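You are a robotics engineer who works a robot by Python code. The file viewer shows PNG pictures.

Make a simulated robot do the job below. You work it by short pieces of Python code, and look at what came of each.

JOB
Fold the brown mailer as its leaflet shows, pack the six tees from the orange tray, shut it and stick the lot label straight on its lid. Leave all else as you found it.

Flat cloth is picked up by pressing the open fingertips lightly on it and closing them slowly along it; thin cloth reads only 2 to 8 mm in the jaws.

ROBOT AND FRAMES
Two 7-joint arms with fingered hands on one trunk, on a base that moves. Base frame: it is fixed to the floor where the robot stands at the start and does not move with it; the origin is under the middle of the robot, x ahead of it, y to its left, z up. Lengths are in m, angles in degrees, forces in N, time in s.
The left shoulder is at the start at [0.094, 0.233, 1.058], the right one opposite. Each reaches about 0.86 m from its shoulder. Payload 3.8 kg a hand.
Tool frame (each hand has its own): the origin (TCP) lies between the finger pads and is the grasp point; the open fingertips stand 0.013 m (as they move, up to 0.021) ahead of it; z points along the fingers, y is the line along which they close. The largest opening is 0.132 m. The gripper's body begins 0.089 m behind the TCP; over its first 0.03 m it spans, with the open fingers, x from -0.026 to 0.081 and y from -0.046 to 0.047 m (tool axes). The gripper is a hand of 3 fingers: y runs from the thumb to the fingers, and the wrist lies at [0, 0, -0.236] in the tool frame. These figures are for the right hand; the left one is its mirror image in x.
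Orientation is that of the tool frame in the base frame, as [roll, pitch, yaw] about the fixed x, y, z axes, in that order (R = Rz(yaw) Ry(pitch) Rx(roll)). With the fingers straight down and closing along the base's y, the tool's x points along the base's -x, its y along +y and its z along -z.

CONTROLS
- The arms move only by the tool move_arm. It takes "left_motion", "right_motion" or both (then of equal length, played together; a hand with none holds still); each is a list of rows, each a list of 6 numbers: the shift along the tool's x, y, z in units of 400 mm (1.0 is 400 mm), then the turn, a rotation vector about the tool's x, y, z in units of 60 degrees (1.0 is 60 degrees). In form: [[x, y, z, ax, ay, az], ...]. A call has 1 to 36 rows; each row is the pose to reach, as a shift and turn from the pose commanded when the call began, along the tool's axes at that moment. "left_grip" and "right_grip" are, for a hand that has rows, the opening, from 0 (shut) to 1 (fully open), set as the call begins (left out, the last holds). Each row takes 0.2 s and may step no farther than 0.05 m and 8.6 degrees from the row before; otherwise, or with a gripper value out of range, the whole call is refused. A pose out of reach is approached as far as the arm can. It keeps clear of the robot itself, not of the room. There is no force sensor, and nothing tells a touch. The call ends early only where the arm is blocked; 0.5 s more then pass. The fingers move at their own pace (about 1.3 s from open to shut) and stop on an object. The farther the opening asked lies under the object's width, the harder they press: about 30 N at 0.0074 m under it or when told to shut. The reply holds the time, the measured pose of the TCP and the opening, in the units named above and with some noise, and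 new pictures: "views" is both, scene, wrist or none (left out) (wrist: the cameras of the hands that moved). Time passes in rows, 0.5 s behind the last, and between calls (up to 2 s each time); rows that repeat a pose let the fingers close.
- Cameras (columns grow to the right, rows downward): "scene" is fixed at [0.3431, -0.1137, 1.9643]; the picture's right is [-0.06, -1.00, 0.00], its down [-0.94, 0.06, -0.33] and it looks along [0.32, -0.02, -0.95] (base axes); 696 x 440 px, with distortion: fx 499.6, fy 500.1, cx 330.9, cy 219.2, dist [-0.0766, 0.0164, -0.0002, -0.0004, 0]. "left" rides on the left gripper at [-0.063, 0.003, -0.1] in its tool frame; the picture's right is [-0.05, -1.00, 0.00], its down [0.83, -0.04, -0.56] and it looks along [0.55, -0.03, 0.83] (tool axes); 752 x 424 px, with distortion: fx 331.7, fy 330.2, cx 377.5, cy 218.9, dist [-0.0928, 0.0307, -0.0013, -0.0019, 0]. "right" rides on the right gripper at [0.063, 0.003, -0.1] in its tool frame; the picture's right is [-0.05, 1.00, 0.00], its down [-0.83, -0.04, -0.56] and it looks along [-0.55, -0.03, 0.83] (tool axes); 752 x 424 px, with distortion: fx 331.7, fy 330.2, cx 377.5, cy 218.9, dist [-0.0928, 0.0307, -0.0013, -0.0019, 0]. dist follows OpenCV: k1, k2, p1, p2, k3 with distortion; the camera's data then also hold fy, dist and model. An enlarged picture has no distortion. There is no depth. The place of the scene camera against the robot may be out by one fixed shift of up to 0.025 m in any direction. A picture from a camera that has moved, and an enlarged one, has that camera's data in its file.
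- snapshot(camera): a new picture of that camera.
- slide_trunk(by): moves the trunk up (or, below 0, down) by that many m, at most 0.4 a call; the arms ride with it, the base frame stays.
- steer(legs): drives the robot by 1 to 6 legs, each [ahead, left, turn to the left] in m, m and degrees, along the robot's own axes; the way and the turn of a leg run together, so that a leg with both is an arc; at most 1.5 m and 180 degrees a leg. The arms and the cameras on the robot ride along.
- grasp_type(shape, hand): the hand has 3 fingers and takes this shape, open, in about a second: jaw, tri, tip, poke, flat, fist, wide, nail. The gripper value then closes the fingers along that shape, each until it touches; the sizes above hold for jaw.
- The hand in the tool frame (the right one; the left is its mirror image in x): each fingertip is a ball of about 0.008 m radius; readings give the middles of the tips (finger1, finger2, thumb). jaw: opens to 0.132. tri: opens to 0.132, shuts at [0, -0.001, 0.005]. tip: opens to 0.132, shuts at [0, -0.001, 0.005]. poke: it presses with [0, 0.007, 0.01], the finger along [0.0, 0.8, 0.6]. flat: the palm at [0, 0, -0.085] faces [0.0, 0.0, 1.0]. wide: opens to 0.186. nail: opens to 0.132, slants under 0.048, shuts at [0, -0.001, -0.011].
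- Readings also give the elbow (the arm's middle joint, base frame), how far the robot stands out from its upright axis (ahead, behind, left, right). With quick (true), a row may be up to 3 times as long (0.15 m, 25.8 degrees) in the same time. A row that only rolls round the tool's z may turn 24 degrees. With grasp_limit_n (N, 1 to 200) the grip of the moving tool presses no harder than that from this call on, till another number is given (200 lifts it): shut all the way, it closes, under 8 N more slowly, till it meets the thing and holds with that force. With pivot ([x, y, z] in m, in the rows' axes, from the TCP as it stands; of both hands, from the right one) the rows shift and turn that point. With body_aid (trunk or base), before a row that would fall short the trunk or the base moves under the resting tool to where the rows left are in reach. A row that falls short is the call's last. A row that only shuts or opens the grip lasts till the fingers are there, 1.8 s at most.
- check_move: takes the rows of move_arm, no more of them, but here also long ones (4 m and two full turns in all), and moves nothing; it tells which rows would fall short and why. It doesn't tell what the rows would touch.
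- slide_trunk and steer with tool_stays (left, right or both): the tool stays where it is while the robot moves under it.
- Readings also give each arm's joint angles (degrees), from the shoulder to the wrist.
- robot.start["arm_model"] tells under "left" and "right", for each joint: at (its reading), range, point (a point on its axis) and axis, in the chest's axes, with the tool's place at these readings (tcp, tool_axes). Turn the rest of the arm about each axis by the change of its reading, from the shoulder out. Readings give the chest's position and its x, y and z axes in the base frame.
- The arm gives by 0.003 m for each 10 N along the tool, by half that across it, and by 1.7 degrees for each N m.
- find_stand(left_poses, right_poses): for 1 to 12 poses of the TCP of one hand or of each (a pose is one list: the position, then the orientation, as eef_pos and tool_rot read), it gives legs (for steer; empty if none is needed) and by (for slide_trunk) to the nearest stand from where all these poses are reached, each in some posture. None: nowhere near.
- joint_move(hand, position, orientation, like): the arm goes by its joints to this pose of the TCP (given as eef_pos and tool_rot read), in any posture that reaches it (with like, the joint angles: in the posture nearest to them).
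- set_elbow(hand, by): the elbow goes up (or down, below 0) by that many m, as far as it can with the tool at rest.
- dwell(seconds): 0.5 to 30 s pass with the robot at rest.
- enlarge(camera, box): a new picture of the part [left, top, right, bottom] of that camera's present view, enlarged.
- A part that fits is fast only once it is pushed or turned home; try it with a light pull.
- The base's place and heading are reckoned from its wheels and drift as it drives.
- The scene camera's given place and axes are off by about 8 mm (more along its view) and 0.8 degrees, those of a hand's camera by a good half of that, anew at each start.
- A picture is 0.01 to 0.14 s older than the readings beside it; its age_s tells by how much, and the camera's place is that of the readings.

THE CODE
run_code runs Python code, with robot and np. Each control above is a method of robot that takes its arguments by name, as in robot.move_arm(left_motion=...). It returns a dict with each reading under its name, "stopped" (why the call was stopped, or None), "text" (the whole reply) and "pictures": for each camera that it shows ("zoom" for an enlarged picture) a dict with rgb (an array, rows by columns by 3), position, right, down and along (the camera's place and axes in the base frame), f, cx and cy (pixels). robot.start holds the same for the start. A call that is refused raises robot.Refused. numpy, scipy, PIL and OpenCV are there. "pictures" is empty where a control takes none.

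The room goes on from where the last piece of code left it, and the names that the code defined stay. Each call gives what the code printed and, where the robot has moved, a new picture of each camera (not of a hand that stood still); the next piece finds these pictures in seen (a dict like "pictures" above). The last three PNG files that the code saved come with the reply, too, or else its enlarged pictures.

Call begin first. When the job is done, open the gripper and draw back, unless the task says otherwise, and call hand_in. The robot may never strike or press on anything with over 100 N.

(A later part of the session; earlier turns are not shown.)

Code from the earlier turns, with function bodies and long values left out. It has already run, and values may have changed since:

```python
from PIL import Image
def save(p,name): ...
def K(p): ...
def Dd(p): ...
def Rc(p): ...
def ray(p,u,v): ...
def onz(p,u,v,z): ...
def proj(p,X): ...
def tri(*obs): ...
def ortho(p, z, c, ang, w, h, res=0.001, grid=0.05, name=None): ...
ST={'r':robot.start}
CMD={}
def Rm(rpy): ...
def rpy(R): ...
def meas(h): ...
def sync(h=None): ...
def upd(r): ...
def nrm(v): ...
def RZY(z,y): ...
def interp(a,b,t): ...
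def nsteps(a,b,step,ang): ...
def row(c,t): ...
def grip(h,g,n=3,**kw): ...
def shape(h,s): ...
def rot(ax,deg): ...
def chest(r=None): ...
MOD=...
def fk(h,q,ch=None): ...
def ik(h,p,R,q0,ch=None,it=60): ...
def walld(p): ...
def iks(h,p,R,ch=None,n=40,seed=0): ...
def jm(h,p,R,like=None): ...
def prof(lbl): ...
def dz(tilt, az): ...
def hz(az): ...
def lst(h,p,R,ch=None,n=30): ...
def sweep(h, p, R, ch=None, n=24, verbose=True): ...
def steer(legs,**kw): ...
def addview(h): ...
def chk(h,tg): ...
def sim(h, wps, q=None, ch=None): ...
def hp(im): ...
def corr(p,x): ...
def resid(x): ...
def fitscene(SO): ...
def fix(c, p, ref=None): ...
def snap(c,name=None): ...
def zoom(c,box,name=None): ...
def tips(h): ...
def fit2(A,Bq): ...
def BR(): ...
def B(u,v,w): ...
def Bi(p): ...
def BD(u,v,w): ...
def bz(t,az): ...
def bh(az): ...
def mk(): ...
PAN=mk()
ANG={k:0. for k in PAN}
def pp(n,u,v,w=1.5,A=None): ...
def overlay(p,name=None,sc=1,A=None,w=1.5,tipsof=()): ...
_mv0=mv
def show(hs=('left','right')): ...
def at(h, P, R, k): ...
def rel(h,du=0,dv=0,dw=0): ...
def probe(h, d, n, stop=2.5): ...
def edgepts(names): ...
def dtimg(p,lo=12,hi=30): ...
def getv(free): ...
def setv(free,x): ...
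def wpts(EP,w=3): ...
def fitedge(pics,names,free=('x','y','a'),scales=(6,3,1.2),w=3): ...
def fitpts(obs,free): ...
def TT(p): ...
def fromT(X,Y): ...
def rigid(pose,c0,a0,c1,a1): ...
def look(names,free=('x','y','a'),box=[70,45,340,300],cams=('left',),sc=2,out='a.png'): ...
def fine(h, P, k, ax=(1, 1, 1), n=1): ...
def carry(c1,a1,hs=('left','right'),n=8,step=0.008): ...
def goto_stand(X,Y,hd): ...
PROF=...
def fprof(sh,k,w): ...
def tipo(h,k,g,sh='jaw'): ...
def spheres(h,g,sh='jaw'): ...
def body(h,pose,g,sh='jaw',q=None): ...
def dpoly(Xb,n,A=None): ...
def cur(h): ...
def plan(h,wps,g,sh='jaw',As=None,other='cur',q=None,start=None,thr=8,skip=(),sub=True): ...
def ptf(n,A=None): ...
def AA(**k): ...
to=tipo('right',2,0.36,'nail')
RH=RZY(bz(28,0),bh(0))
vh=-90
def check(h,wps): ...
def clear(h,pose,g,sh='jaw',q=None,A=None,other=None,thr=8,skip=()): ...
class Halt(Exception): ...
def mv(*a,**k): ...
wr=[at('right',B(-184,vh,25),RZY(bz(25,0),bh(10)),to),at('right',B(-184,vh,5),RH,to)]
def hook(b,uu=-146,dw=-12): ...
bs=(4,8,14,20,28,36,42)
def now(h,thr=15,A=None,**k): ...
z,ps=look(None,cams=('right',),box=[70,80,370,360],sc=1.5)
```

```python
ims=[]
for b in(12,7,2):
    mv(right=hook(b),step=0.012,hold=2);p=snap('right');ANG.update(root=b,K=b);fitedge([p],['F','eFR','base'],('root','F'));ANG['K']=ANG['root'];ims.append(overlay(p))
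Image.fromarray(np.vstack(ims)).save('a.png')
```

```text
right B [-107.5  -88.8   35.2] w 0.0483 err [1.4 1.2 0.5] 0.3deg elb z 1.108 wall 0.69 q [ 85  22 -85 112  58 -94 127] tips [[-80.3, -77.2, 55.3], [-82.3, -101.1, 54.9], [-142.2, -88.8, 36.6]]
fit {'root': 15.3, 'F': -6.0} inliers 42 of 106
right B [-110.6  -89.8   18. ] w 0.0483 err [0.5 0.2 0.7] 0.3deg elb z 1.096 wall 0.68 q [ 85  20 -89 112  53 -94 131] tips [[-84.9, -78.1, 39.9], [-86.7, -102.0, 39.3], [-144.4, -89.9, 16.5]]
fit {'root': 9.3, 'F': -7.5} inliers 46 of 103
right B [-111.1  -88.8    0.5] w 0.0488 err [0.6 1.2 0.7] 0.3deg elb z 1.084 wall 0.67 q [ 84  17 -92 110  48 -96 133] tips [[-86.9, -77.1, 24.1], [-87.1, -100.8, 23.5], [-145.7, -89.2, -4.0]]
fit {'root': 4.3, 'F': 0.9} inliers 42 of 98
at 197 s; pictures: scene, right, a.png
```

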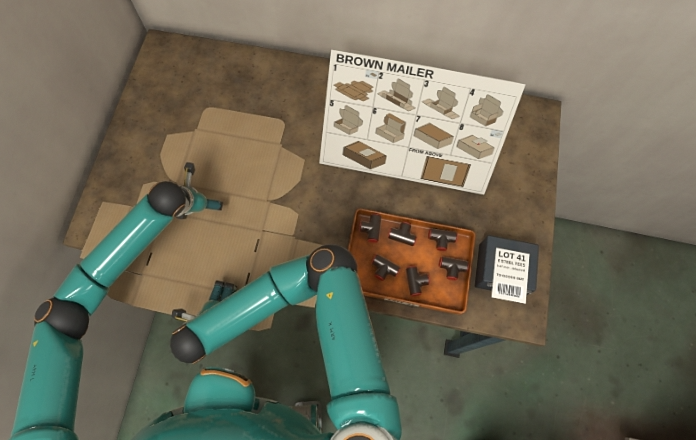

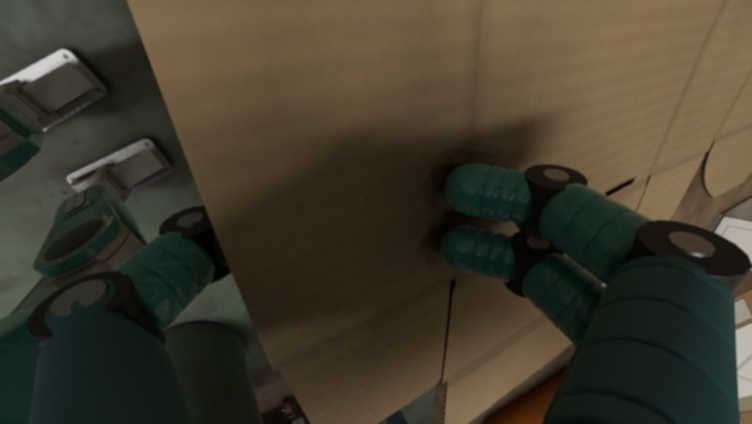

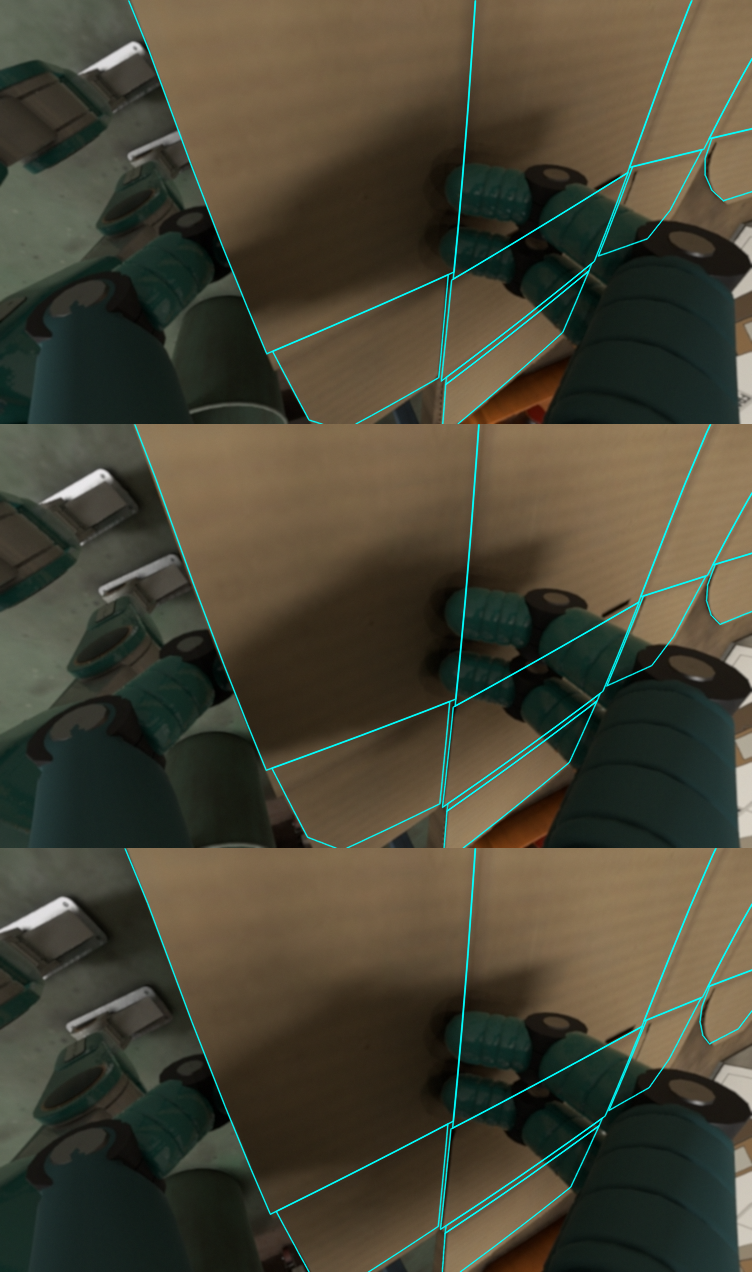

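```python
mv(right=hook(6),step=0.012,quiet=True)
mv(right=rel('right',-30,0,0),step=0.012,quiet=True);mv(right=at('right',B(-182,-90,45),RZY(bz(12,0),bh(0)),to),step=0.012,hold=2)
ANG.update(root=8,K=8,F=0)
z=zoom('scene',[70,80,370,360]);p=snap('right');fitedge([z,p],['F','eFR','eFL','slots','iL','iR'],('root','F'));ANG['K']=ANG['root']
overlay(z,'a.png',1.5);overlay(p,'b.png');
```

```text
right B [-147.2  -89.9   41.1] w 0.0492 err [0.3 0.1 1. ] 0.4deg elb z 1.097 wall 0.69 q [ 84  21 -82 114  63 -94 128] tips [[-117.9, -78.2, 58.0], [-118.2, -101.9, 57.4], [-180.9, -90.3, 44.1]]
fit {'root': 6.4, 'F': 1.2} inliers 242 of 427
at 200 s; pictures: scene, right, a.png, b.png
```

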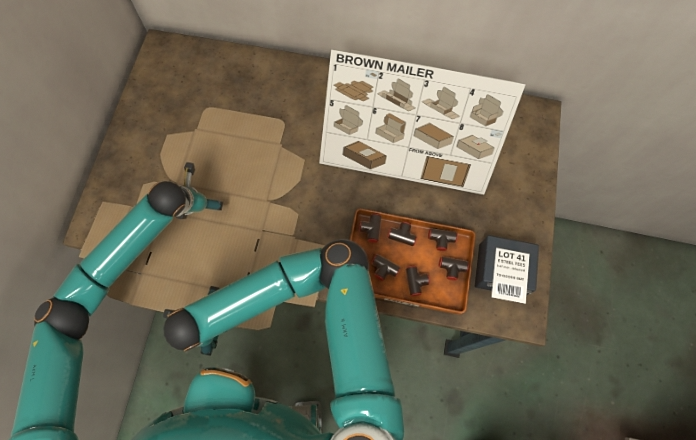

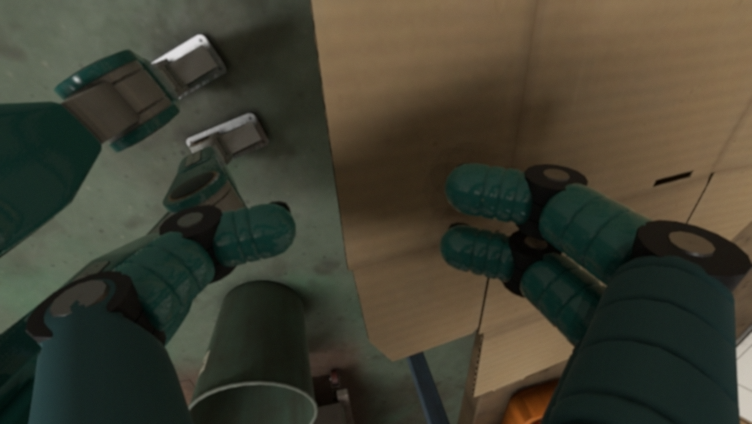

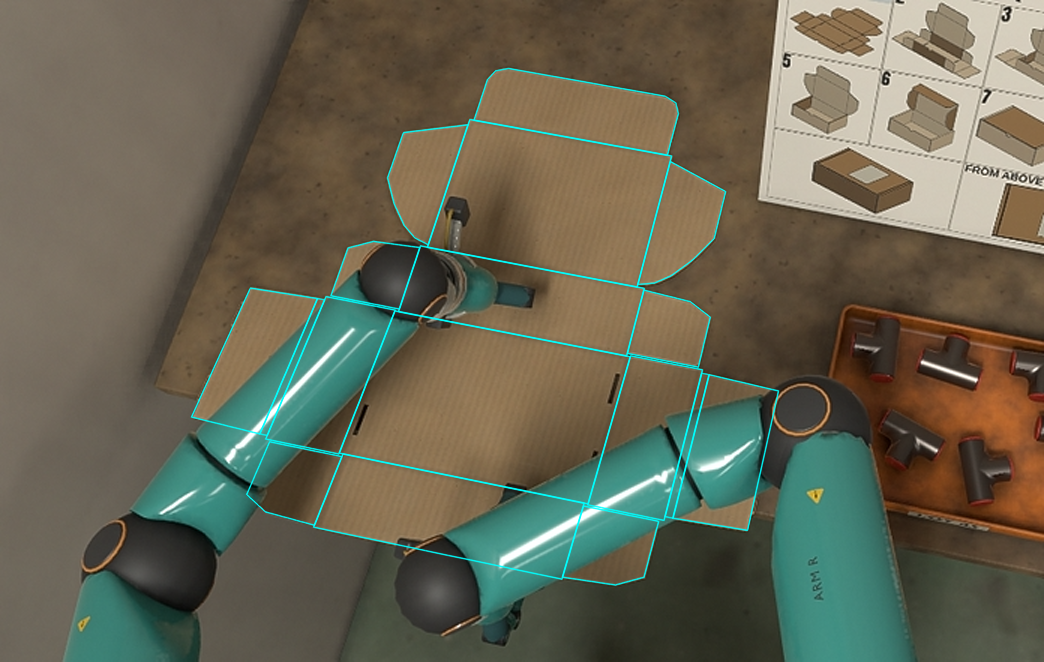

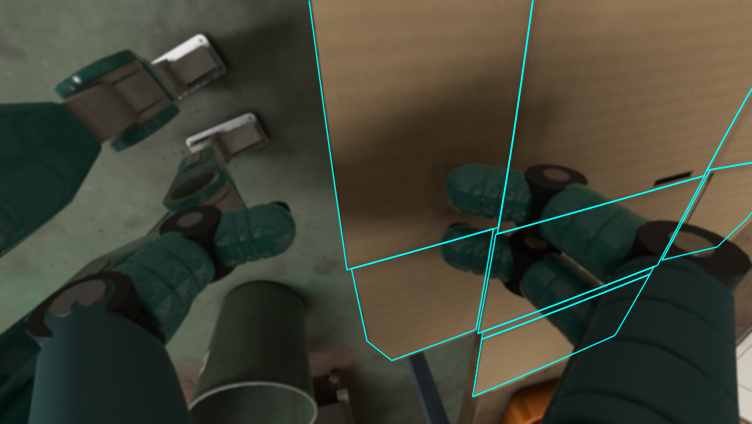

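```python
r=upd(robot.set_elbow(hand='left',by=0.035));show(('left',))
print(now('left',20,AA(root=52,K=52),skip=('K','lid')))
Rh=RZY(bz(22,0),bh(0))
mv(right=[at('right',B(-184,vh,30),Rh,to),at('right',B(-184,vh,12),Rh,to),hook(6.5)],step=0.015,quiet=True)
mv(right=[hook(b) for b in(14,20,28,36,44,51)],step=0.012,hold=8)
mv(right=[hook(b) for b in(44,36,30)],step=0.012,quiet=True)
mv(right=[hook(30,-185),hook(30,-200)],step=0.012,hold=4)
ANG.update(root=18,K=18,F=0)
z=zoom('scene',[70,80,370,360]);p=snap('right');fitedge([z,p],['F','eFR','eFL','slots','iL','iR'],('root','F'));ANG['K']=ANG['root']
overlay(z,'a.png',1.5);overlay(p,'b.png');
```

```text
left B [121.9  40.9  20.1] w 0.0655 err [-1.3 -1.   4.2] 0.8deg elb z 1.062 wall 0.18 q [ 73  30 -61  71  53 -73 126] tips [[134.8, 81.5, 22.4], [112.4, 82.7, 12.9], [123.5, -0.4, 13.3]]
{'F:fore': 14, 'table:thtip': 6, 'table:f2tip': 6, 'table:f2': 10, 'table:th': 10, 'table:f1tip': 14, 'table:f1': 18}
right B [-37.3 -89.7 161.4] w 0.0492 err [1.  0.3 0.3] 0.1deg elb z 1.176 wall 0.73 q [ 93  33 -68 101  84 -95 104] tips [[-6.3, -77.8, 174.6], [-6.6, -101.5, 174.2], [-71.7, -89.7, 167.7]]
right B [-135.3  -89.2  122.4] w 0.0486 err [-0.   0.8  0.7] 0.1deg elb z 1.151 wall 0.70 q [ 91  27 -72 114  80 -95 122] tips [[-104.3, -77.4, 135.6], [-104.6, -101.1, 135.1], [-169.5, -88.9, 131.9]]
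fit {'root': 20.3, 'F': -2.2} inliers 215 of 431
at 212 s; pictures: scene, right, a.png, b.png
```

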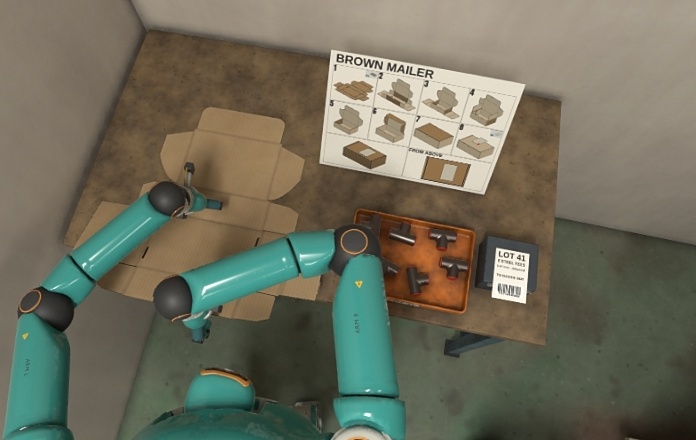

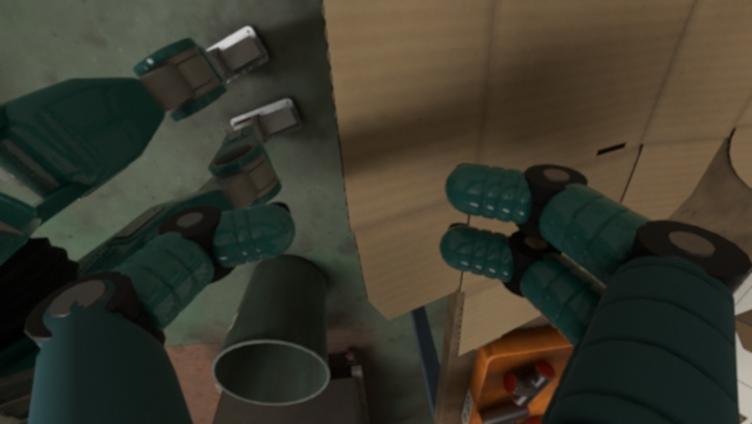

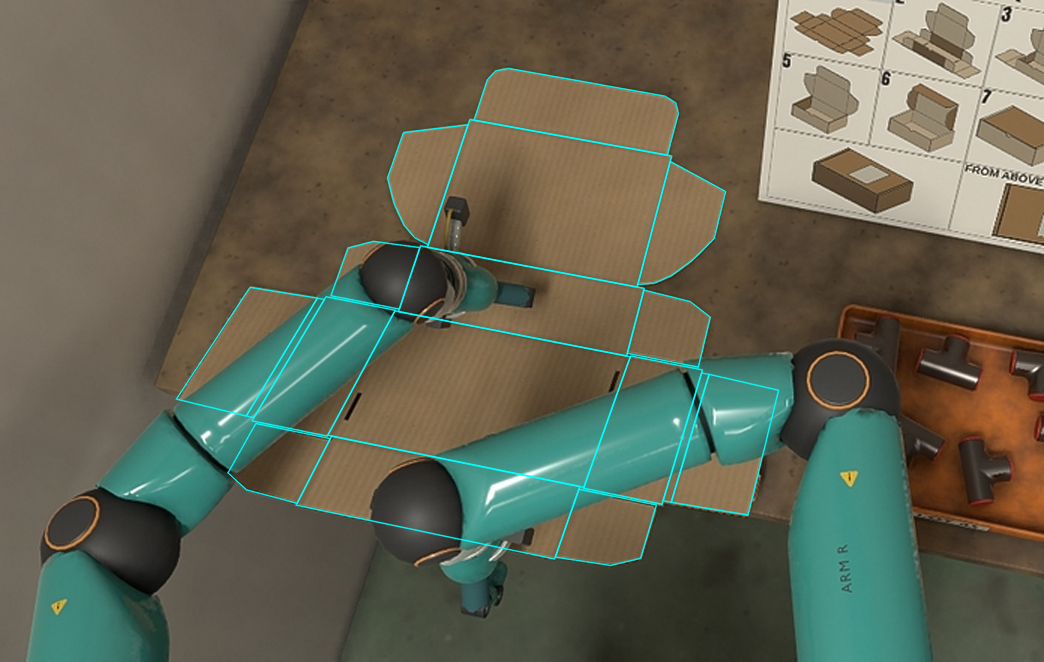

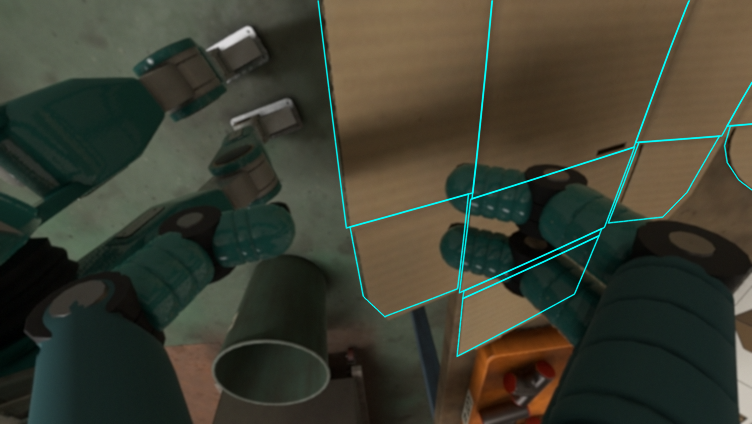

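```python
wr=[(B(-120,-200,170),RZY(bz(15,45),bh(30))),(B(20,-260,170),RZY(bz(40,60),bh(60)))]
plan('right',wr,0.36,'nail',thr=20)
RL2=rot(bh(0),2)@RZY(bz(48,5),bh(90));gl=0.5;print([(RL2@tipo('left',k,gl))[2] for k in range(3)])
tl=tipo('left',2,gl)
wl=[rel('left',0,0,50),at('left',B(*pp('base',-15,0,40)),RZY(bz(28,5),bh(90)),tl)];As=[{},{}]
for b in(20,10,0):
    Rt=rot(bh(0),2)@RZY(bz(48-b,5),bh(90));wl.append(at('left',B(*pp('base',-15,0,12,AA(root=b))),Rt,tl));As.append(dict(root=b))
plan('left',wl,gl,As=As,thr=15,other=None)
```

```text
0 ok [  70   42  -47  142   73 -110   91] ez 1.08 wall 0.83 {}
1 IK FAILS [ 29  45  -4 135  60 -92  10] ez 0.96 wall 0.95 {}
[np.float64(0.008772194202459734), np.float64(-0.009021951739312431), np.float64(-0.005979273553743916)]
0 ok [ 77  31 -59  74  56 -78 127] ez 1.09 wall 0.17 {'K:thtip': 11, 'K:f2tip': 12, 'table:thtip': 14, 'table:f2tip': 15}
1 ok [ 64  49 -57 114  46 -81 147] ez 1.07 wall 0.09 {'WALL:elbow': 6}
2 ok [ 61  48 -60 115  42 -81 148] ez 1.06 wall 0.09 {'base:f2tip': -4, 'base:f2': -1, 'base:thtip': 1, 'WALL:elbow': 7, 'base:th': 4, 'base:f1tip': 14}
3 ok [ 55  50 -63 120  25 -76 154] ez 1.03 wall 0.08 {'base:f2tip': -3, 'base:f2': 0, 'base:thtip': 1, 'base:th': 4, 'base:f1tip': 15, 'WALL:elbow': 1}
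4 ok [ 47  50 -65 122   6 -71 159] ez 1.01 wall 0.08 {'base:f2tip': -2, 'base:f2': 0, 'base:thtip': 1, 'base:th': 4, 'WALL:elbow': 1, 'table:f2tip': 1, 'table:thtip': 4, 'table:f2': 4, 'table:th': 7}
at 212 s; pictures: none, as the robot has not moved
```

```python
def level(h,R,g,sh='jaw',bias=0):
    for i in range(3):
        P=[R@tipo(h,k,g,sh) for k in range(3)];f=min(P[:2],key=lambda p:p[2]);d=f-P[2];ax=nrm(np.cross(d,[0,0,1]))
        R=rot(ax,-np.degrees((d[2]-bias)/np.hypot(*d[:2])))@R
    return R
def elbow(h,by): upd(robot.set_elbow(hand=h,by=by));show((h,))
mv(right=(B(-60,-170,190),RZY(bz(15,45),bh(30))))
mv(left=rel('left',-5,0,55),step=0.015);elbow('left',-0.09)
RL2=level('left',RZY(bz(48,5),bh(90)),gl);print([(RL2@tipo('left',k,gl))[2] for k in range(3)])
wl=[at('left',B(*pp('base',-15,0,45)),RZY(bz(28,5),bh(90)),tl)];As=[{}]
for b in(20,10,0):
    Rt=rot(bh(90),b)@RL2;wl.append(at('left',B(*pp('base',-15,0,12,AA(root=b))),Rt,tl));As.append(dict(root=b))
plan('left',wl,gl,As=As,thr=15)
z=zoom('scene',[70,80,370,360]);fitedge([z],['F','eFR','eFL','slots','iL','iR'],('root','F'));fitedge([z],['tuck','wL','wR'],('K',));overlay(z,'a.png',1.5);
```

```text
right B [ -58.3 -171.   190. ] w 0.0486 err [ 1.7 -1.   0. ] 0.4deg elb z 1.194 wall 0.85 q [ 89  54 -64 129  80 -88  83] tips [[-38.9, -147.8, 209.0], [-27.4, -168.5, 206.8], [-88.9, -188.6, 193.6]]
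left B [117.2  41.6  71.3] w 0.0658 err [-1.  -0.3  0.4] 0.2deg elb z 1.090 wall 0.16 q [ 77  33 -60  76  56 -79 128] tips [[130.0, 82.2, 74.0], [107.6, 83.4, 64.7], [118.8, 0.4, 63.9]]
left B [117.1  41.5  71.4] w 0.0658 err [-1.1 -0.5  0.5] 0.2deg elb z 1.006 wall 0.22 q [ 63  18 -29  76  30 -94 112] tips [[130.0, 82.0, 74.1], [107.5, 83.3, 64.9], [118.7, 0.2, 63.9]]
[np.float64(0.010113679276255649), np.float64(-0.007493680655000316), np.float64(-0.007493680655000319)]
0 ok [  44   26  -27  114   28 -102  121] ez 0.94 wall 0.18 {}
1 ok [  42   27  -32  114   22 -101  121] ez 0.93 wall 0.18 {'base:f2tip': 1, 'base:thtip': 1, 'base:f2': 4, 'base:th': 4}
2 ok [ 34  29 -35 120  13 -89 123] ez 0.91 wall 0.17 {'base:thtip': 1, 'base:f2tip': 1, 'base:f2': 4, 'base:th': 4}
3 ok [ 26  31 -37 121   1 -76 127] ez 0.90 wall 0.17 {'base:f2tip': 1, 'base:thtip': 1, 'base:f2': 4, 'base:th': 4, 'table:thtip': 4, 'table:f2tip': 4, 'table:f2': 7, 'table:th': 7}
fit {'root': 16.8, 'F': 6.0} inliers 170 of 320
fit {'K': 16.6} inliers 183 of 214
at 216 s; pictures: scene, right, left, a.png
```

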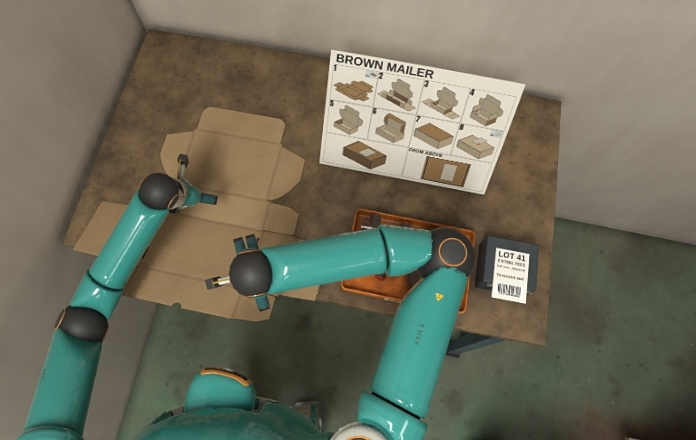

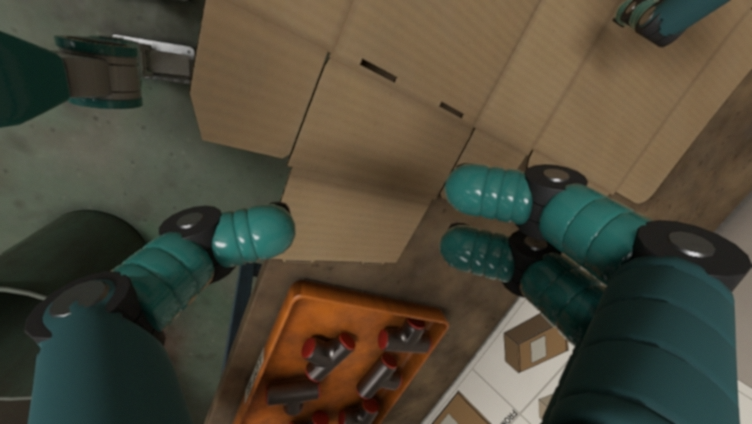

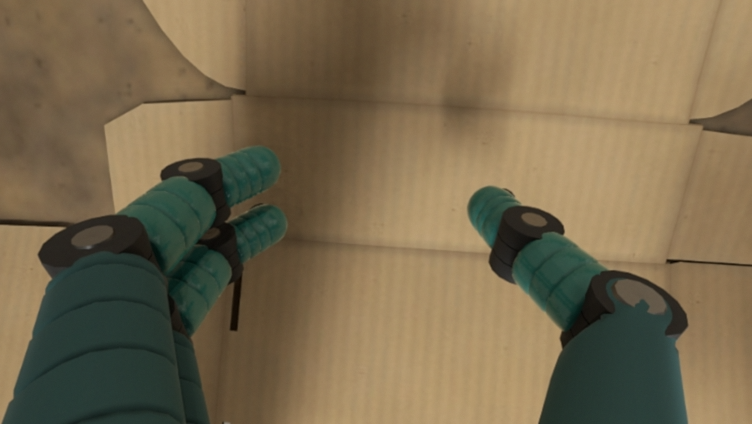

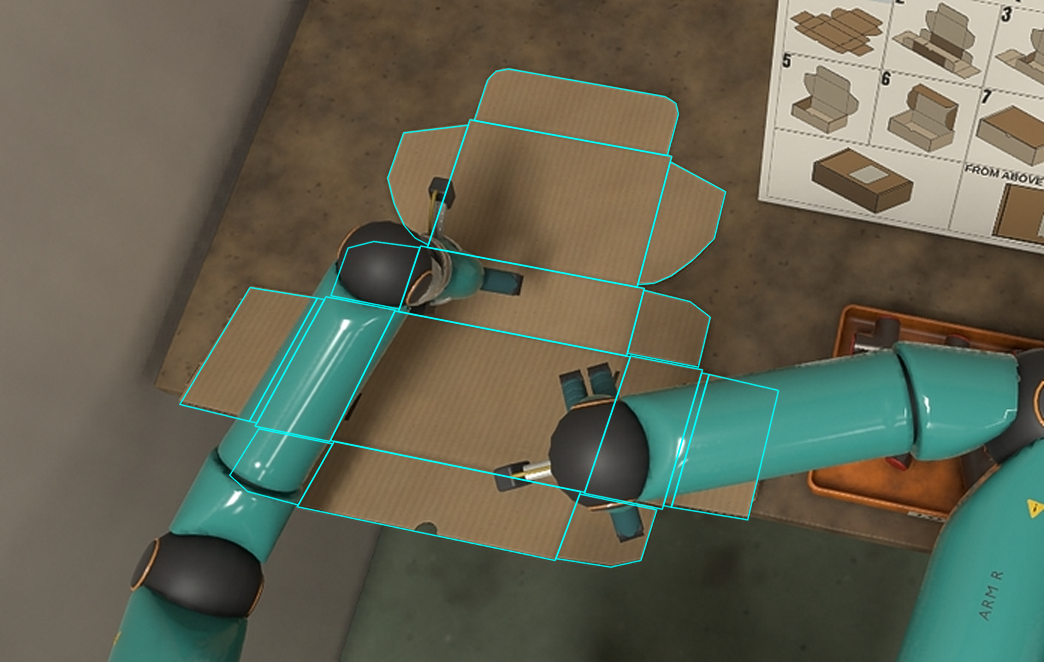

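```python
wl=[at('left',B(*pp('base',-18,-25,45,AA(root=18))),RZY(bz(28,5),bh(90)),tl)]
for b in(18,9,0):
    Rt=rot(bh(90),b)@RL2;wl.append(at('left',B(*pp('base',-18,-25,14,AA(root=b))),Rt,tl))
mv(left=wl[0]);mv(left=wl[1:],step=0.008,ang=3,hold=1);probe('left',(0,0,-2),6,stop=3)
ANG.update(root=0,K=14,F=0)
z=zoom('scene',[70,80,370,360]);p=snap('right');Lp=snap('left');fitedge([z,p,Lp],['F','eFR','eFL','slots','iL','iR']);fitedge([z,p,Lp],['tuck','wL','wR','eKL','eKR'],('K','lid'));overlay(z,'a.png',1.5);overlay(p,'b.png');
```

```text
left B [-4.3 19.  77.8] w 0.0658 err [-1.9  1.9 -1. ] 0.4deg elb z 0.932 wall 0.19 q [  43   23  -29  115   24 -104  122] tips [[8.3, 59.7, 81.0], [-12.7, 60.6, 68.7], [-1.9, -22.4, 71.9]]
left B [-24.6  17.1  21.3] w 0.0657 err [-1.7  0.5 -0.2] 0.3deg elb z 0.899 wall 0.18 q [ 27  29 -41 122  -1 -78 130] tips [[-14.4, 57.2, 31.5], [-30.1, 59.4, 13.1], [-19.8, -23.8, 13.5]]
probe -0.2 [np.float64(1.7), np.float64(4.6)]
left B [-24.7  16.9  22.1] w 0.0651 err [-1.8  0.3  4.6] 0.5deg elb z 0.895 wall 0.18 q [ 27  29 -41 122  -1 -78 130] tips [[-14.6, 57.0, 32.3], [-30.2, 59.1, 13.7], [-19.3, -24.0, 14.4]]
fit {'x': 672.6, 'y': 159.3, 'a': -15.4} inliers 412 of 597
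fit {'K': 24.2, 'lid': -8.8} inliers 360 of 439
at 222 s; pictures: scene, left, a.png, b.png
```

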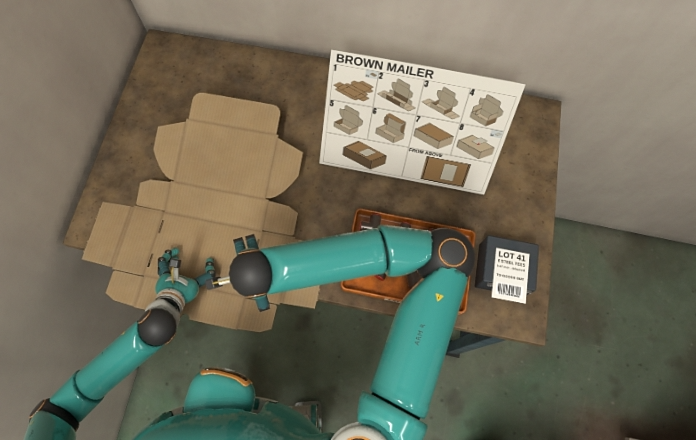

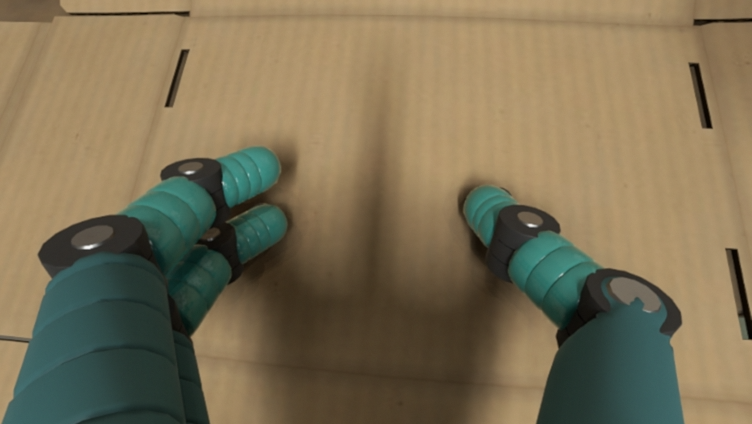

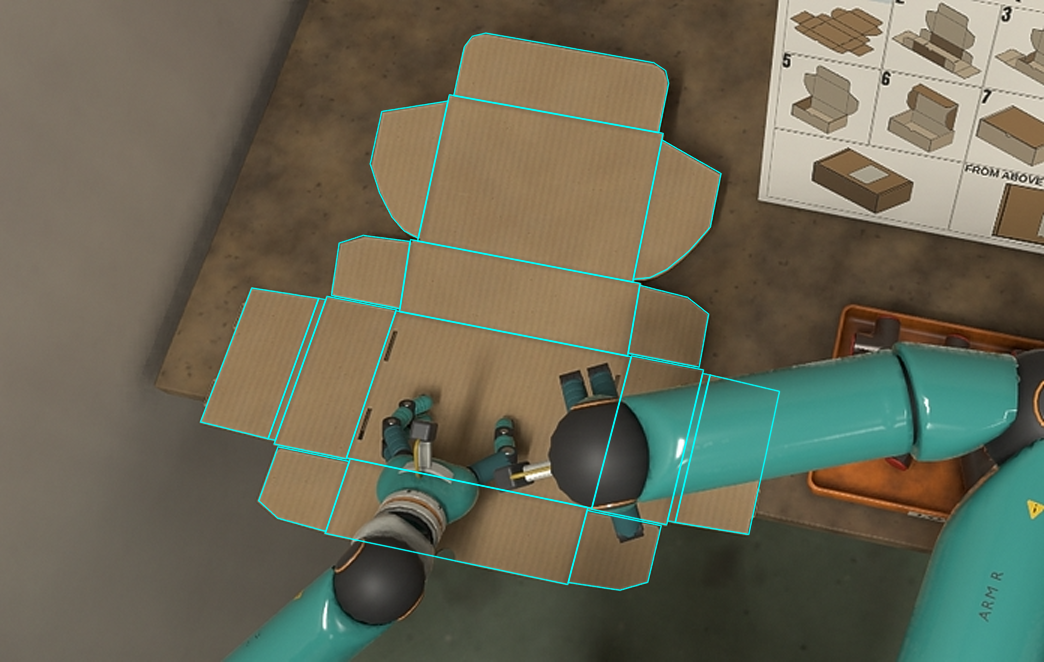

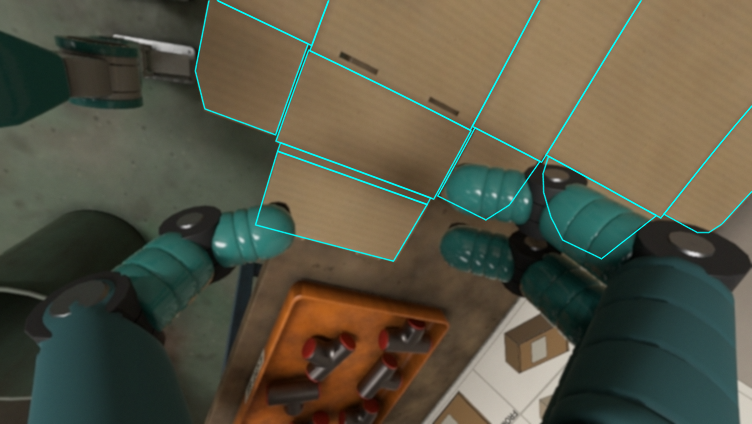

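```python
gr=0.3;tf=tipo('right',3,gr)
def fork(k,lid,uu=200,vv=-108,dw=-8,al=None,be=None):
    A=AA(K=k,lid=lid);R,t=ptf('lid',A);n=R[:,2];f=np.clip((k-24)/90,0,1)
    al=0.38+0.3*f if al is None else al;be=0.5-0.4*f if be is None else be
    return at('right',B(*pp('lid',uu,vv,dw,A)),RZY(BD(be,1,-al),BR()@-n),tf)
p0=fork(24,-9,dw=-15);pre=(p0[0]-p0[1][:,2]*0.0+BD(-0.4,-1,0.12)*0.085,p0[1])
print(Bi(pre[0]));S=sweep('right',*pre)
ks=(30,45,60,80,100,115,128)
for q,e,mg in S:
    if mg>10 and e[2]>0.94:
        print('from',np.round(q));plan('right',[p0]+[fork(k,-3) for k in ks],gr,As=[{}]+[dict(K=k,lid=-3) for k in ks],q=q,start=pre,thr=5);break
for k in(100,115,128): print(k,now('left',25,AA(K=k,lid=0),skip=('base','F')))
```

```text
[ 160.2 -179.8   64.1]
[ 27.   3.  18.  94.  57. -67. 107.] [ 0.3415 -0.1834  0.8687] mg 26 wall 0.77
[  28.    0.   21.   94. -125.   70.  -75.] [ 0.3439 -0.1685  0.8697] mg 23 wall 0.75
[  25.   15.    5.   93. -115.   55.  -66.] [ 0.3384 -0.2461  0.8753] mg 38 wall 0.83
[ 25.  31. -12.  93.  74. -39. 123.] [ 0.3488 -0.3211  0.908 ] mg 49 wall 0.90
[ 31.  46. -31.  94.  84. -22. 129.] [ 0.3746 -0.3775  0.9638] mg 43 wall 0.95
[ 38.  54. -44.  94. -89.  11. -49.] [ 0.3948 -0.3973  1.0024] mg 50 wall 0.96
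from [ 31.  46. -31.  94.  84. -22. 129.]
0 ok [ 42  36 -35  80  79 -21 130] ez 0.96 wall 0.87 {'eKR:f2': -7, 'eKR:f2tip': 1, 'wR:f1tip': -4, 'wR:f1': -1, 'wR:f2tip': -1, 'wR:f2': 1, 'lid:f2tip': 4}
1 ok [ 43  39 -37  86  73 -23 128] ez 0.97 wall 0.88 {'eKR:f2': -1, 'wR:f1': -12, 'wR:f2': -4, 'lid:f1tip': 0, 'lid:f2tip': 0, 'lid:f1': 1, 'lid:f2': 1, 'wR:f1tip': 2}
2 ok [ 46  44 -41  92  70 -25 118] ez 0.99 wall 0.90 {'lid:f1tip': 0, 'lid:f2tip': 0, 'lid:f1': 1, 'lid:f2': 1, 'wR:f1': -12, 'wR:f2': -8, 'wR:f1tip': 3, 'wR:f2tip': 4}
3 ok [ 49  50 -45  99  69 -27 106] ez 1.02 wall 0.92 {'lid:f2tip': 0, 'lid:f1tip': 0, 'lid:f2': 1, 'lid:f1': 1, 'wR:f1': -13, 'wR:f2': -13, 'wR:f2tip': 2, 'wR:f1tip': 5}
4 ok [ 52  55 -51 106  70 -29  90] ez 1.05 wall 0.93 {'lid:f2tip': 0, 'lid:f1tip': 0, 'lid:f2': 2, 'lid:f1': 2, 'wR:f2': -12, 'wR:f1': -12, 'wR:f2tip': 1}
5 ok [ 54  59 -55 112  72 -29  75] ez 1.07 wall 0.94 {'lid:f2tip': 0, 'lid:f1tip': 0, 'lid:f2': 3, 'lid:f1': 3, 'wR:f1': -13, 'wR:f2': -12, 'wR:palm': -10, 'wR:f2tip': 1}
6 ok [ 55  61 -59 116  72 -29  64] ez 1.08 wall 0.95 {'lid:f2tip': 0, 'lid:f1tip': 0, 'lid:f2': 4, 'lid:f1': 4, 'wR:palm': -11, 'wR:f1': -1, 'wR:f2': 0, 'wR:f2tip': 1, 'wR:cam': -6}
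7 ok [ 53  61 -61 119  64 -28  59] ez 1.07 wall 0.95 {'lid:f1tip': 0, 'lid:f2tip': 0, 'lid:f1': 5, 'lid:f2': 5, 'wR:palm': -7, 'wR:cam': -4, 'wR:f2tip': 1, 'wR:f2': 5}
100 {'table:f2tip': 6, 'table:thtip': 7, 'table:f2': 9, 'table:th': 10, 'table:f1tip': 24}
115 {'table:f2tip': 6, 'table:thtip': 7, 'table:f2': 9, 'table:th': 10, 'table:f1tip': 24}
128 {'lid:cam': 6, 'table:f2tip': 6, 'table:thtip': 7, 'table:f2': 9, 'table:th': 10, 'table:f1tip': 24}
at 222 s; pictures: none, as the robot has not moved
```

```python
def fork(k,lid,uu=210,vv=-125,dw=-8,a=0.2,b=None):
    A=AA(K=k,lid=lid);R,t=ptf('lid',A);n=R[:,2];e=R[:,0];f=np.clip((k-24)/90,0,1)
    b=0.3-0.7*f if b is None else b
    return at('right',B(*pp('lid',uu,vv,dw,A)),RZY(BR()@(np.array([0,1,0])-a*n+b*e),BR()@-n),tf)
p0=fork(24,-9,dw=-16);pre=(p0[0]+BD(-0.1,-1,0.0)*0.07,p0[1])
print(Bi(pre[0]));S=sweep('right',*pre)
for q,e,mg in S:
    if mg>10 and e[2]>0.94:
        print('from',np.round(q),clear('right',pre,gr,q=q,thr=12));plan('right',[p0]+[fork(k,-3) for k in ks],gr,As=[{}]+[dict(K=k,lid=-3) for k in ks],q=q,start=pre,thr=5);break
```

```text
[ 191.9 -194.3   56.6]
[ 34.   7.  25.  71.  80. -70.  82.] [ 0.3827 -0.2037  0.8887] mg 30 wall 0.78
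[  35.    6.   28.   71. -103.   72.  -98.] [ 0.3851 -0.1948  0.8893] mg 29 wall 0.77
[ 32.  15.  13.  70. -89.  61. -97.] [ 0.3762 -0.2422  0.8914] mg 38 wall 0.82
[ 31.  21.   4.  70. 100. -55.  83.] [ 0.375  -0.2701  0.8988] mg 44 wall 0.84
at 222 s; pictures: none, as the robot has not moved
```

```python
def swivel(h,q,ez):
    q=np.array(q,float);p,R,_,_=fk(h,q);m=MOD[h]
    for i in range(200):
        pp_,RR,P,A=fk(h,q);d=ez-P[3][2]
        if abs(d)<0.002: break
        J=np.r_[np.cross(A,pp_-P).T,A.T];N=np.linalg.svd(J)[2][-1];g=(fk(h,q+N*0.1)[2][3][2]-P[3][2])/0.1
        if abs(g)<1e-5: break
        q2,ok=ik(h,p,R,q+N*np.clip(d/g,-2,2))
        if not ok: break
        q=q2
    return q
mid=(B(120,-210,150),RZY(BD(0.4,0.8,-0.6),BD(0.3,-0.3,-1)))
mid0=(B(40,-190,180),RZY(bz(35,60),bh(-20)))
q=plan('right',[mid0,mid,(pre[0]+BD(0,-1,0)*0.01+[0,0,0.05],pre[1]),pre,p0],gr,thr=12)
plan('right',[fork(k,-3) for k in ks],gr,As=[dict(K=k,lid=-3) for k in ks],q=q,start=p0,thr=5);
```

```text
0 ok [ 69  69 -53 127  68 -64 116] ez 1.15 wall 0.95 {}
1 ok [ 44  68 -39 115  67 -36 163] ez 1.08 wall 1.00 {}
2 ok [ 32  41 -18  79 124 -38  84] ez 0.95 wall 0.93 {}
3 ok [ 32  35 -17  70 125 -41  75] ez 0.93 wall 0.90 {'wR:f1tip': 10, 'TRAY:palm': -3, 'table:f2': -1, 'TRAY:wrist': -10, 'TRAY:neck': -8, 'TRAY:fore': -6, 'table:f1': 5}
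4 ok [ 39  29 -21  66 122 -36  75] ez 0.93 wall 0.85 {'wR:f1tip': 7, 'wR:f2tip': 7, 'table:f2': -1, 'table:f1': 5, 'TRAY:wrist': -10, 'TRAY:neck': -6, 'TRAY:fore': -6, 'TRAY:palm': 10, 'wR:f1': 11, 'wR:f2': 11, 'lid:f2tip': 9, 'lid:f1tip': 11}
0 ok [ 36  29 -19  71 121 -37  66] ez 0.93 wall 0.86 {'TRAY:wrist': -6, 'TRAY:fore': -2, 'lid:f2tip': 1, 'wR:f2tip': 0, 'wR:f1tip': 0, 'lid:f1tip': 4, 'wR:f2': 3, 'wR:f1': 3}
1 ok [ 35  31 -18  77 118 -40  56] ez 0.93 wall 0.87 {'lid:f2tip': 1, 'lid:f1tip': 3, 'wR:f1tip': 0, 'wR:f2tip': 0, 'wR:f1': 3, 'wR:f2': 3}
2 ok [ 33  34 -19  85 113 -40  49] ez 0.93 wall 0.89 {'lid:f2tip': 2, 'lid:f1tip': 2, 'wR:f1tip': 0, 'wR:f2tip': 0, 'wR:f1': 2, 'wR:f2': 3}
3 ok [ 30  39 -23  99 101 -36  44] ez 0.94 wall 0.92 {'lid:f1tip': 1, 'lid:f2tip': 3, 'wR:f2tip': 0, 'wR:f1tip': 0, 'wR:f1': -2, 'wR:f2': 3}
4 ok [ 27  45 -28 113  78 -29  49] ez 0.95 wall 0.95 {'lid:f1tip': 1, 'lid:f2tip': 4, 'wR:f1': -4, 'wR:f2tip': 0, 'wR:f1tip': 0, 'wR:f2': 3}
5 ok [ 21  42 -29 120  53 -29  53] ez 0.93 wall 0.95 {'lid:f1tip': 0, 'wR:f1': -5, 'wR:f2tip': 0, 'wR:f1tip': 0, 'wR:f2': 1, 'lid:f1': 5}
6 ok [ 15  40 -32 121  42 -21  44] ez 0.91 wall 0.96 {'lid:f1tip': 0, 'wR:f1': -5, 'wR:f2tip': 0, 'wR:f1tip': 0, 'wR:f2': 1, 'lid:f1': 5}
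at 222 s; pictures: none, as the robot has not moved
```

```python
def fk2(k,lid=-3,dw=-8):
    f=np.clip((k-24)/70,0,1);return fork(k,lid,uu=210,vv=-135+8*f,dw=dw,a=0.5-0.33*f,b=0.12-0.5*np.clip((k-24)/90,0,1))
p0=fk2(24,-9,-16);pre=(p0[0]+BD(0,-1,0.0)*0.058,p0[1])
app=[mid0,(B(130,-200,150),RZY(BD(0.3,0.8,-0.7),BD(0.3,-0.5,-0.8))),(pre[0]+[0,0,0.06],pre[1]),pre,p0]
q=plan('right',app,gr,thr=12)
plan('right',[fk2(k) for k in ks],gr,As=[dict(K=k,lid=-3) for k in ks],q=q,start=p0,thr=5);
```

```text
0 ok [ 69  69 -53 127  68 -64 116] ez 1.15 wall 0.95 {}
1 ok [ 52  67 -43 108  81 -41 145] ez 1.10 wall 0.98 {}
2 ok [ 46  51 -33  80 111 -40 106] ez 1.02 wall 0.93 {}
3 ok [ 43  45 -32  72 113 -41  96] ez 0.99 wall 0.91 {'wR:f1tip': 1, 'wR:f1': 6, 'wR:f2tip': 10, 'table:f2': 10}
4 ok [ 49  40 -37  70 109 -37 100] ez 0.99 wall 0.87 {'wR:f1tip': 9, 'wR:f2tip': 8, 'wR:f1': 5, 'table:f2': 10, 'wR:f2': 9}
0 ok [ 45  42 -35  78 105 -32  94] ez 0.98 wall 0.89 {'wR:f1': -1, 'wR:f2tip': 0, 'wR:f1tip': 0, 'wR:f2': 2}
1 ok [ 41  43 -31  86 105 -31  79] ez 0.97 wall 0.91 {'wR:f1': -2, 'wR:f2tip': 0, 'wR:f1tip': 0, 'wR:f2': 2}
2 ok [ 37  43 -29  93 103 -31  66] ez 0.97 wall 0.92 {'wR:f1': -3, 'wR:f2tip': 0, 'wR:f1tip': 0, 'wR:f2': 2}
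3 ok [ 33  45 -28 102  99 -31  51] ez 0.96 wall 0.94 {'wR:f1': -3, 'wR:f2tip': 0, 'wR:f1tip': 0, 'wR:f2': 3, 'lid:f1tip': 3}
4 ok [ 30  49 -32 112  83 -26  48] ez 0.97 wall 0.96 {'lid:f1tip': 1, 'wR:f1': -2, 'wR:f2tip': 0, 'wR:f1tip': 0, 'wR:f2': 3}
5 ok [ 24  46 -32 119  57 -25  53] ez 0.95 wall 0.96 {'lid:f1tip': 1, 'wR:f1': -2, 'wR:f2tip': 0, 'wR:f1tip': 0, 'wR:f2': 3}
6 ok [ 17  43 -34 121  45 -18  45] ez 0.93 wall 0.97 {'lid:f1tip': 1, 'wR:f1': -2, 'wR:f1tip': 0, 'wR:f2tip': 0, 'wR:f2': 3}
at 222 s; pictures: none, as the robot has not moved
```

```python
shape('right','jaw');pre=(p0[0]+BD(0,-1,0.0)*0.068,p0[1])
mv(right=[app[0],app[1],(pre[0]+[0,0,0.06],pre[1])],rg=gr,hold=1)
e=meas('right')[0]-CMD['right'][0];print(now('right',15))
mv(right=(pre[0]-e,pre[1]),step=0.015,hold=1);print(now('right',15))
overlay(snap('right'),'a.png');
```

```text
right B [ 199.6 -195.8  117.3] w 0.0393 err [-0.4 -0.6  1.6] 0.2deg elb z 1.020 wall 0.94 q [ 46  52 -32  80 112 -41 105] tips [[216.8, -205.3, 95.0], [193.6, -201.7, 88.7], [195.2, -179.9, 140.8]]
{}
right B [ 201.9 -193.7   52.3] w 0.0393 err [ 1.6  0.8 -1.8] 0.2deg elb z 0.984 wall 0.91 q [ 43  45 -30  72 113 -42  94] tips [[219.2, -203.2, 30.0], [196.0, -199.7, 23.7], [197.6, -177.8, 75.8]]
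{'table:f2': 7, 'table:f1': 13, 'table:f2tip': 15}
at 229 s; pictures: scene, right, a.png
```

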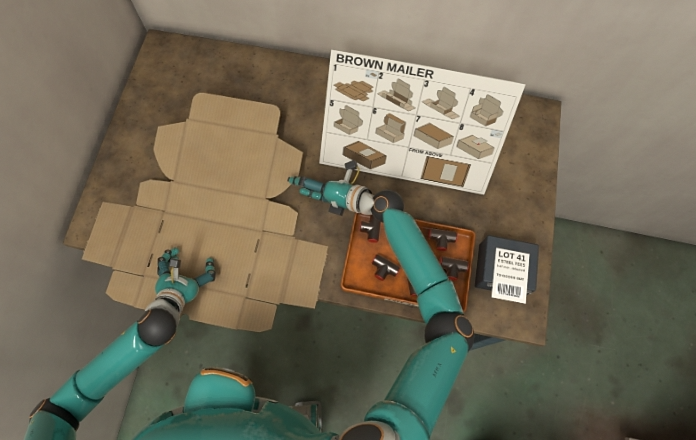

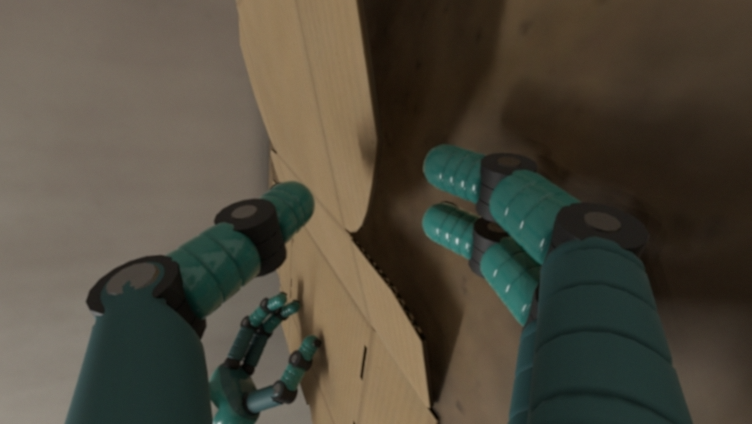

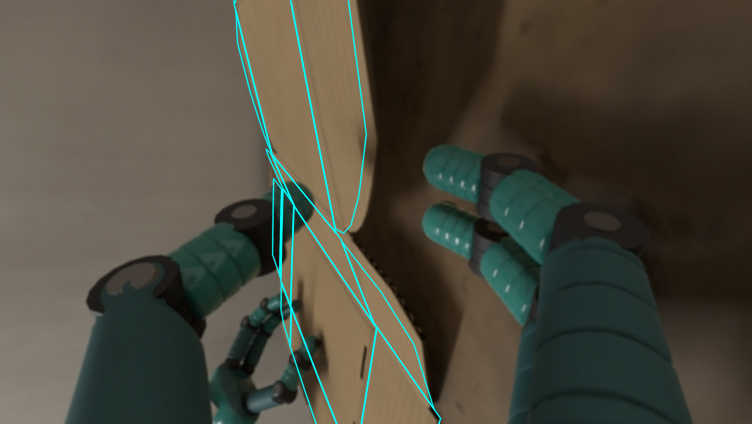

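```python
mv(right=p0,step=0.015,quiet=True)
mv(right=[fk2(k) for k in(30,45,60,80)],step=0.012,ang=4,hold=2)
ANG.update(K=78,lid=0)
def fitall(names,free,cams=('left','right'),box=[70,80,370,360],sc=1.5,show_=('right',),w=1.5):
    z=zoom('scene',box);ps={c:snap(c) for c in cams}
    if names: fitedge([z]+list(ps.values()),names,free,w=w)
    overlay(z,'a.png',sc)
    for c,n in zip(show_,('b.png','c.png')): overlay(ps[c],n)
    return z,ps
fitall(['tuck','wL','lid','eKL','eKR'],('K','lid'));
```

```text
right B [  90.1 -127.   132.2] w 0.0397 err [1.6 0.2 1.2] 0.2deg elb z 0.962 wall 0.93 q [ 33  44 -27 101  98 -32  51] tips [[119.3, -126.6, 137.9], [115.3, -131.4, 114.2], [63.4, -117.2, 136.4]]
fit {'K': 77.8, 'lid': 2.5} inliers 442 of 555
at 236 s; pictures: scene, right, a.png, b.png
```

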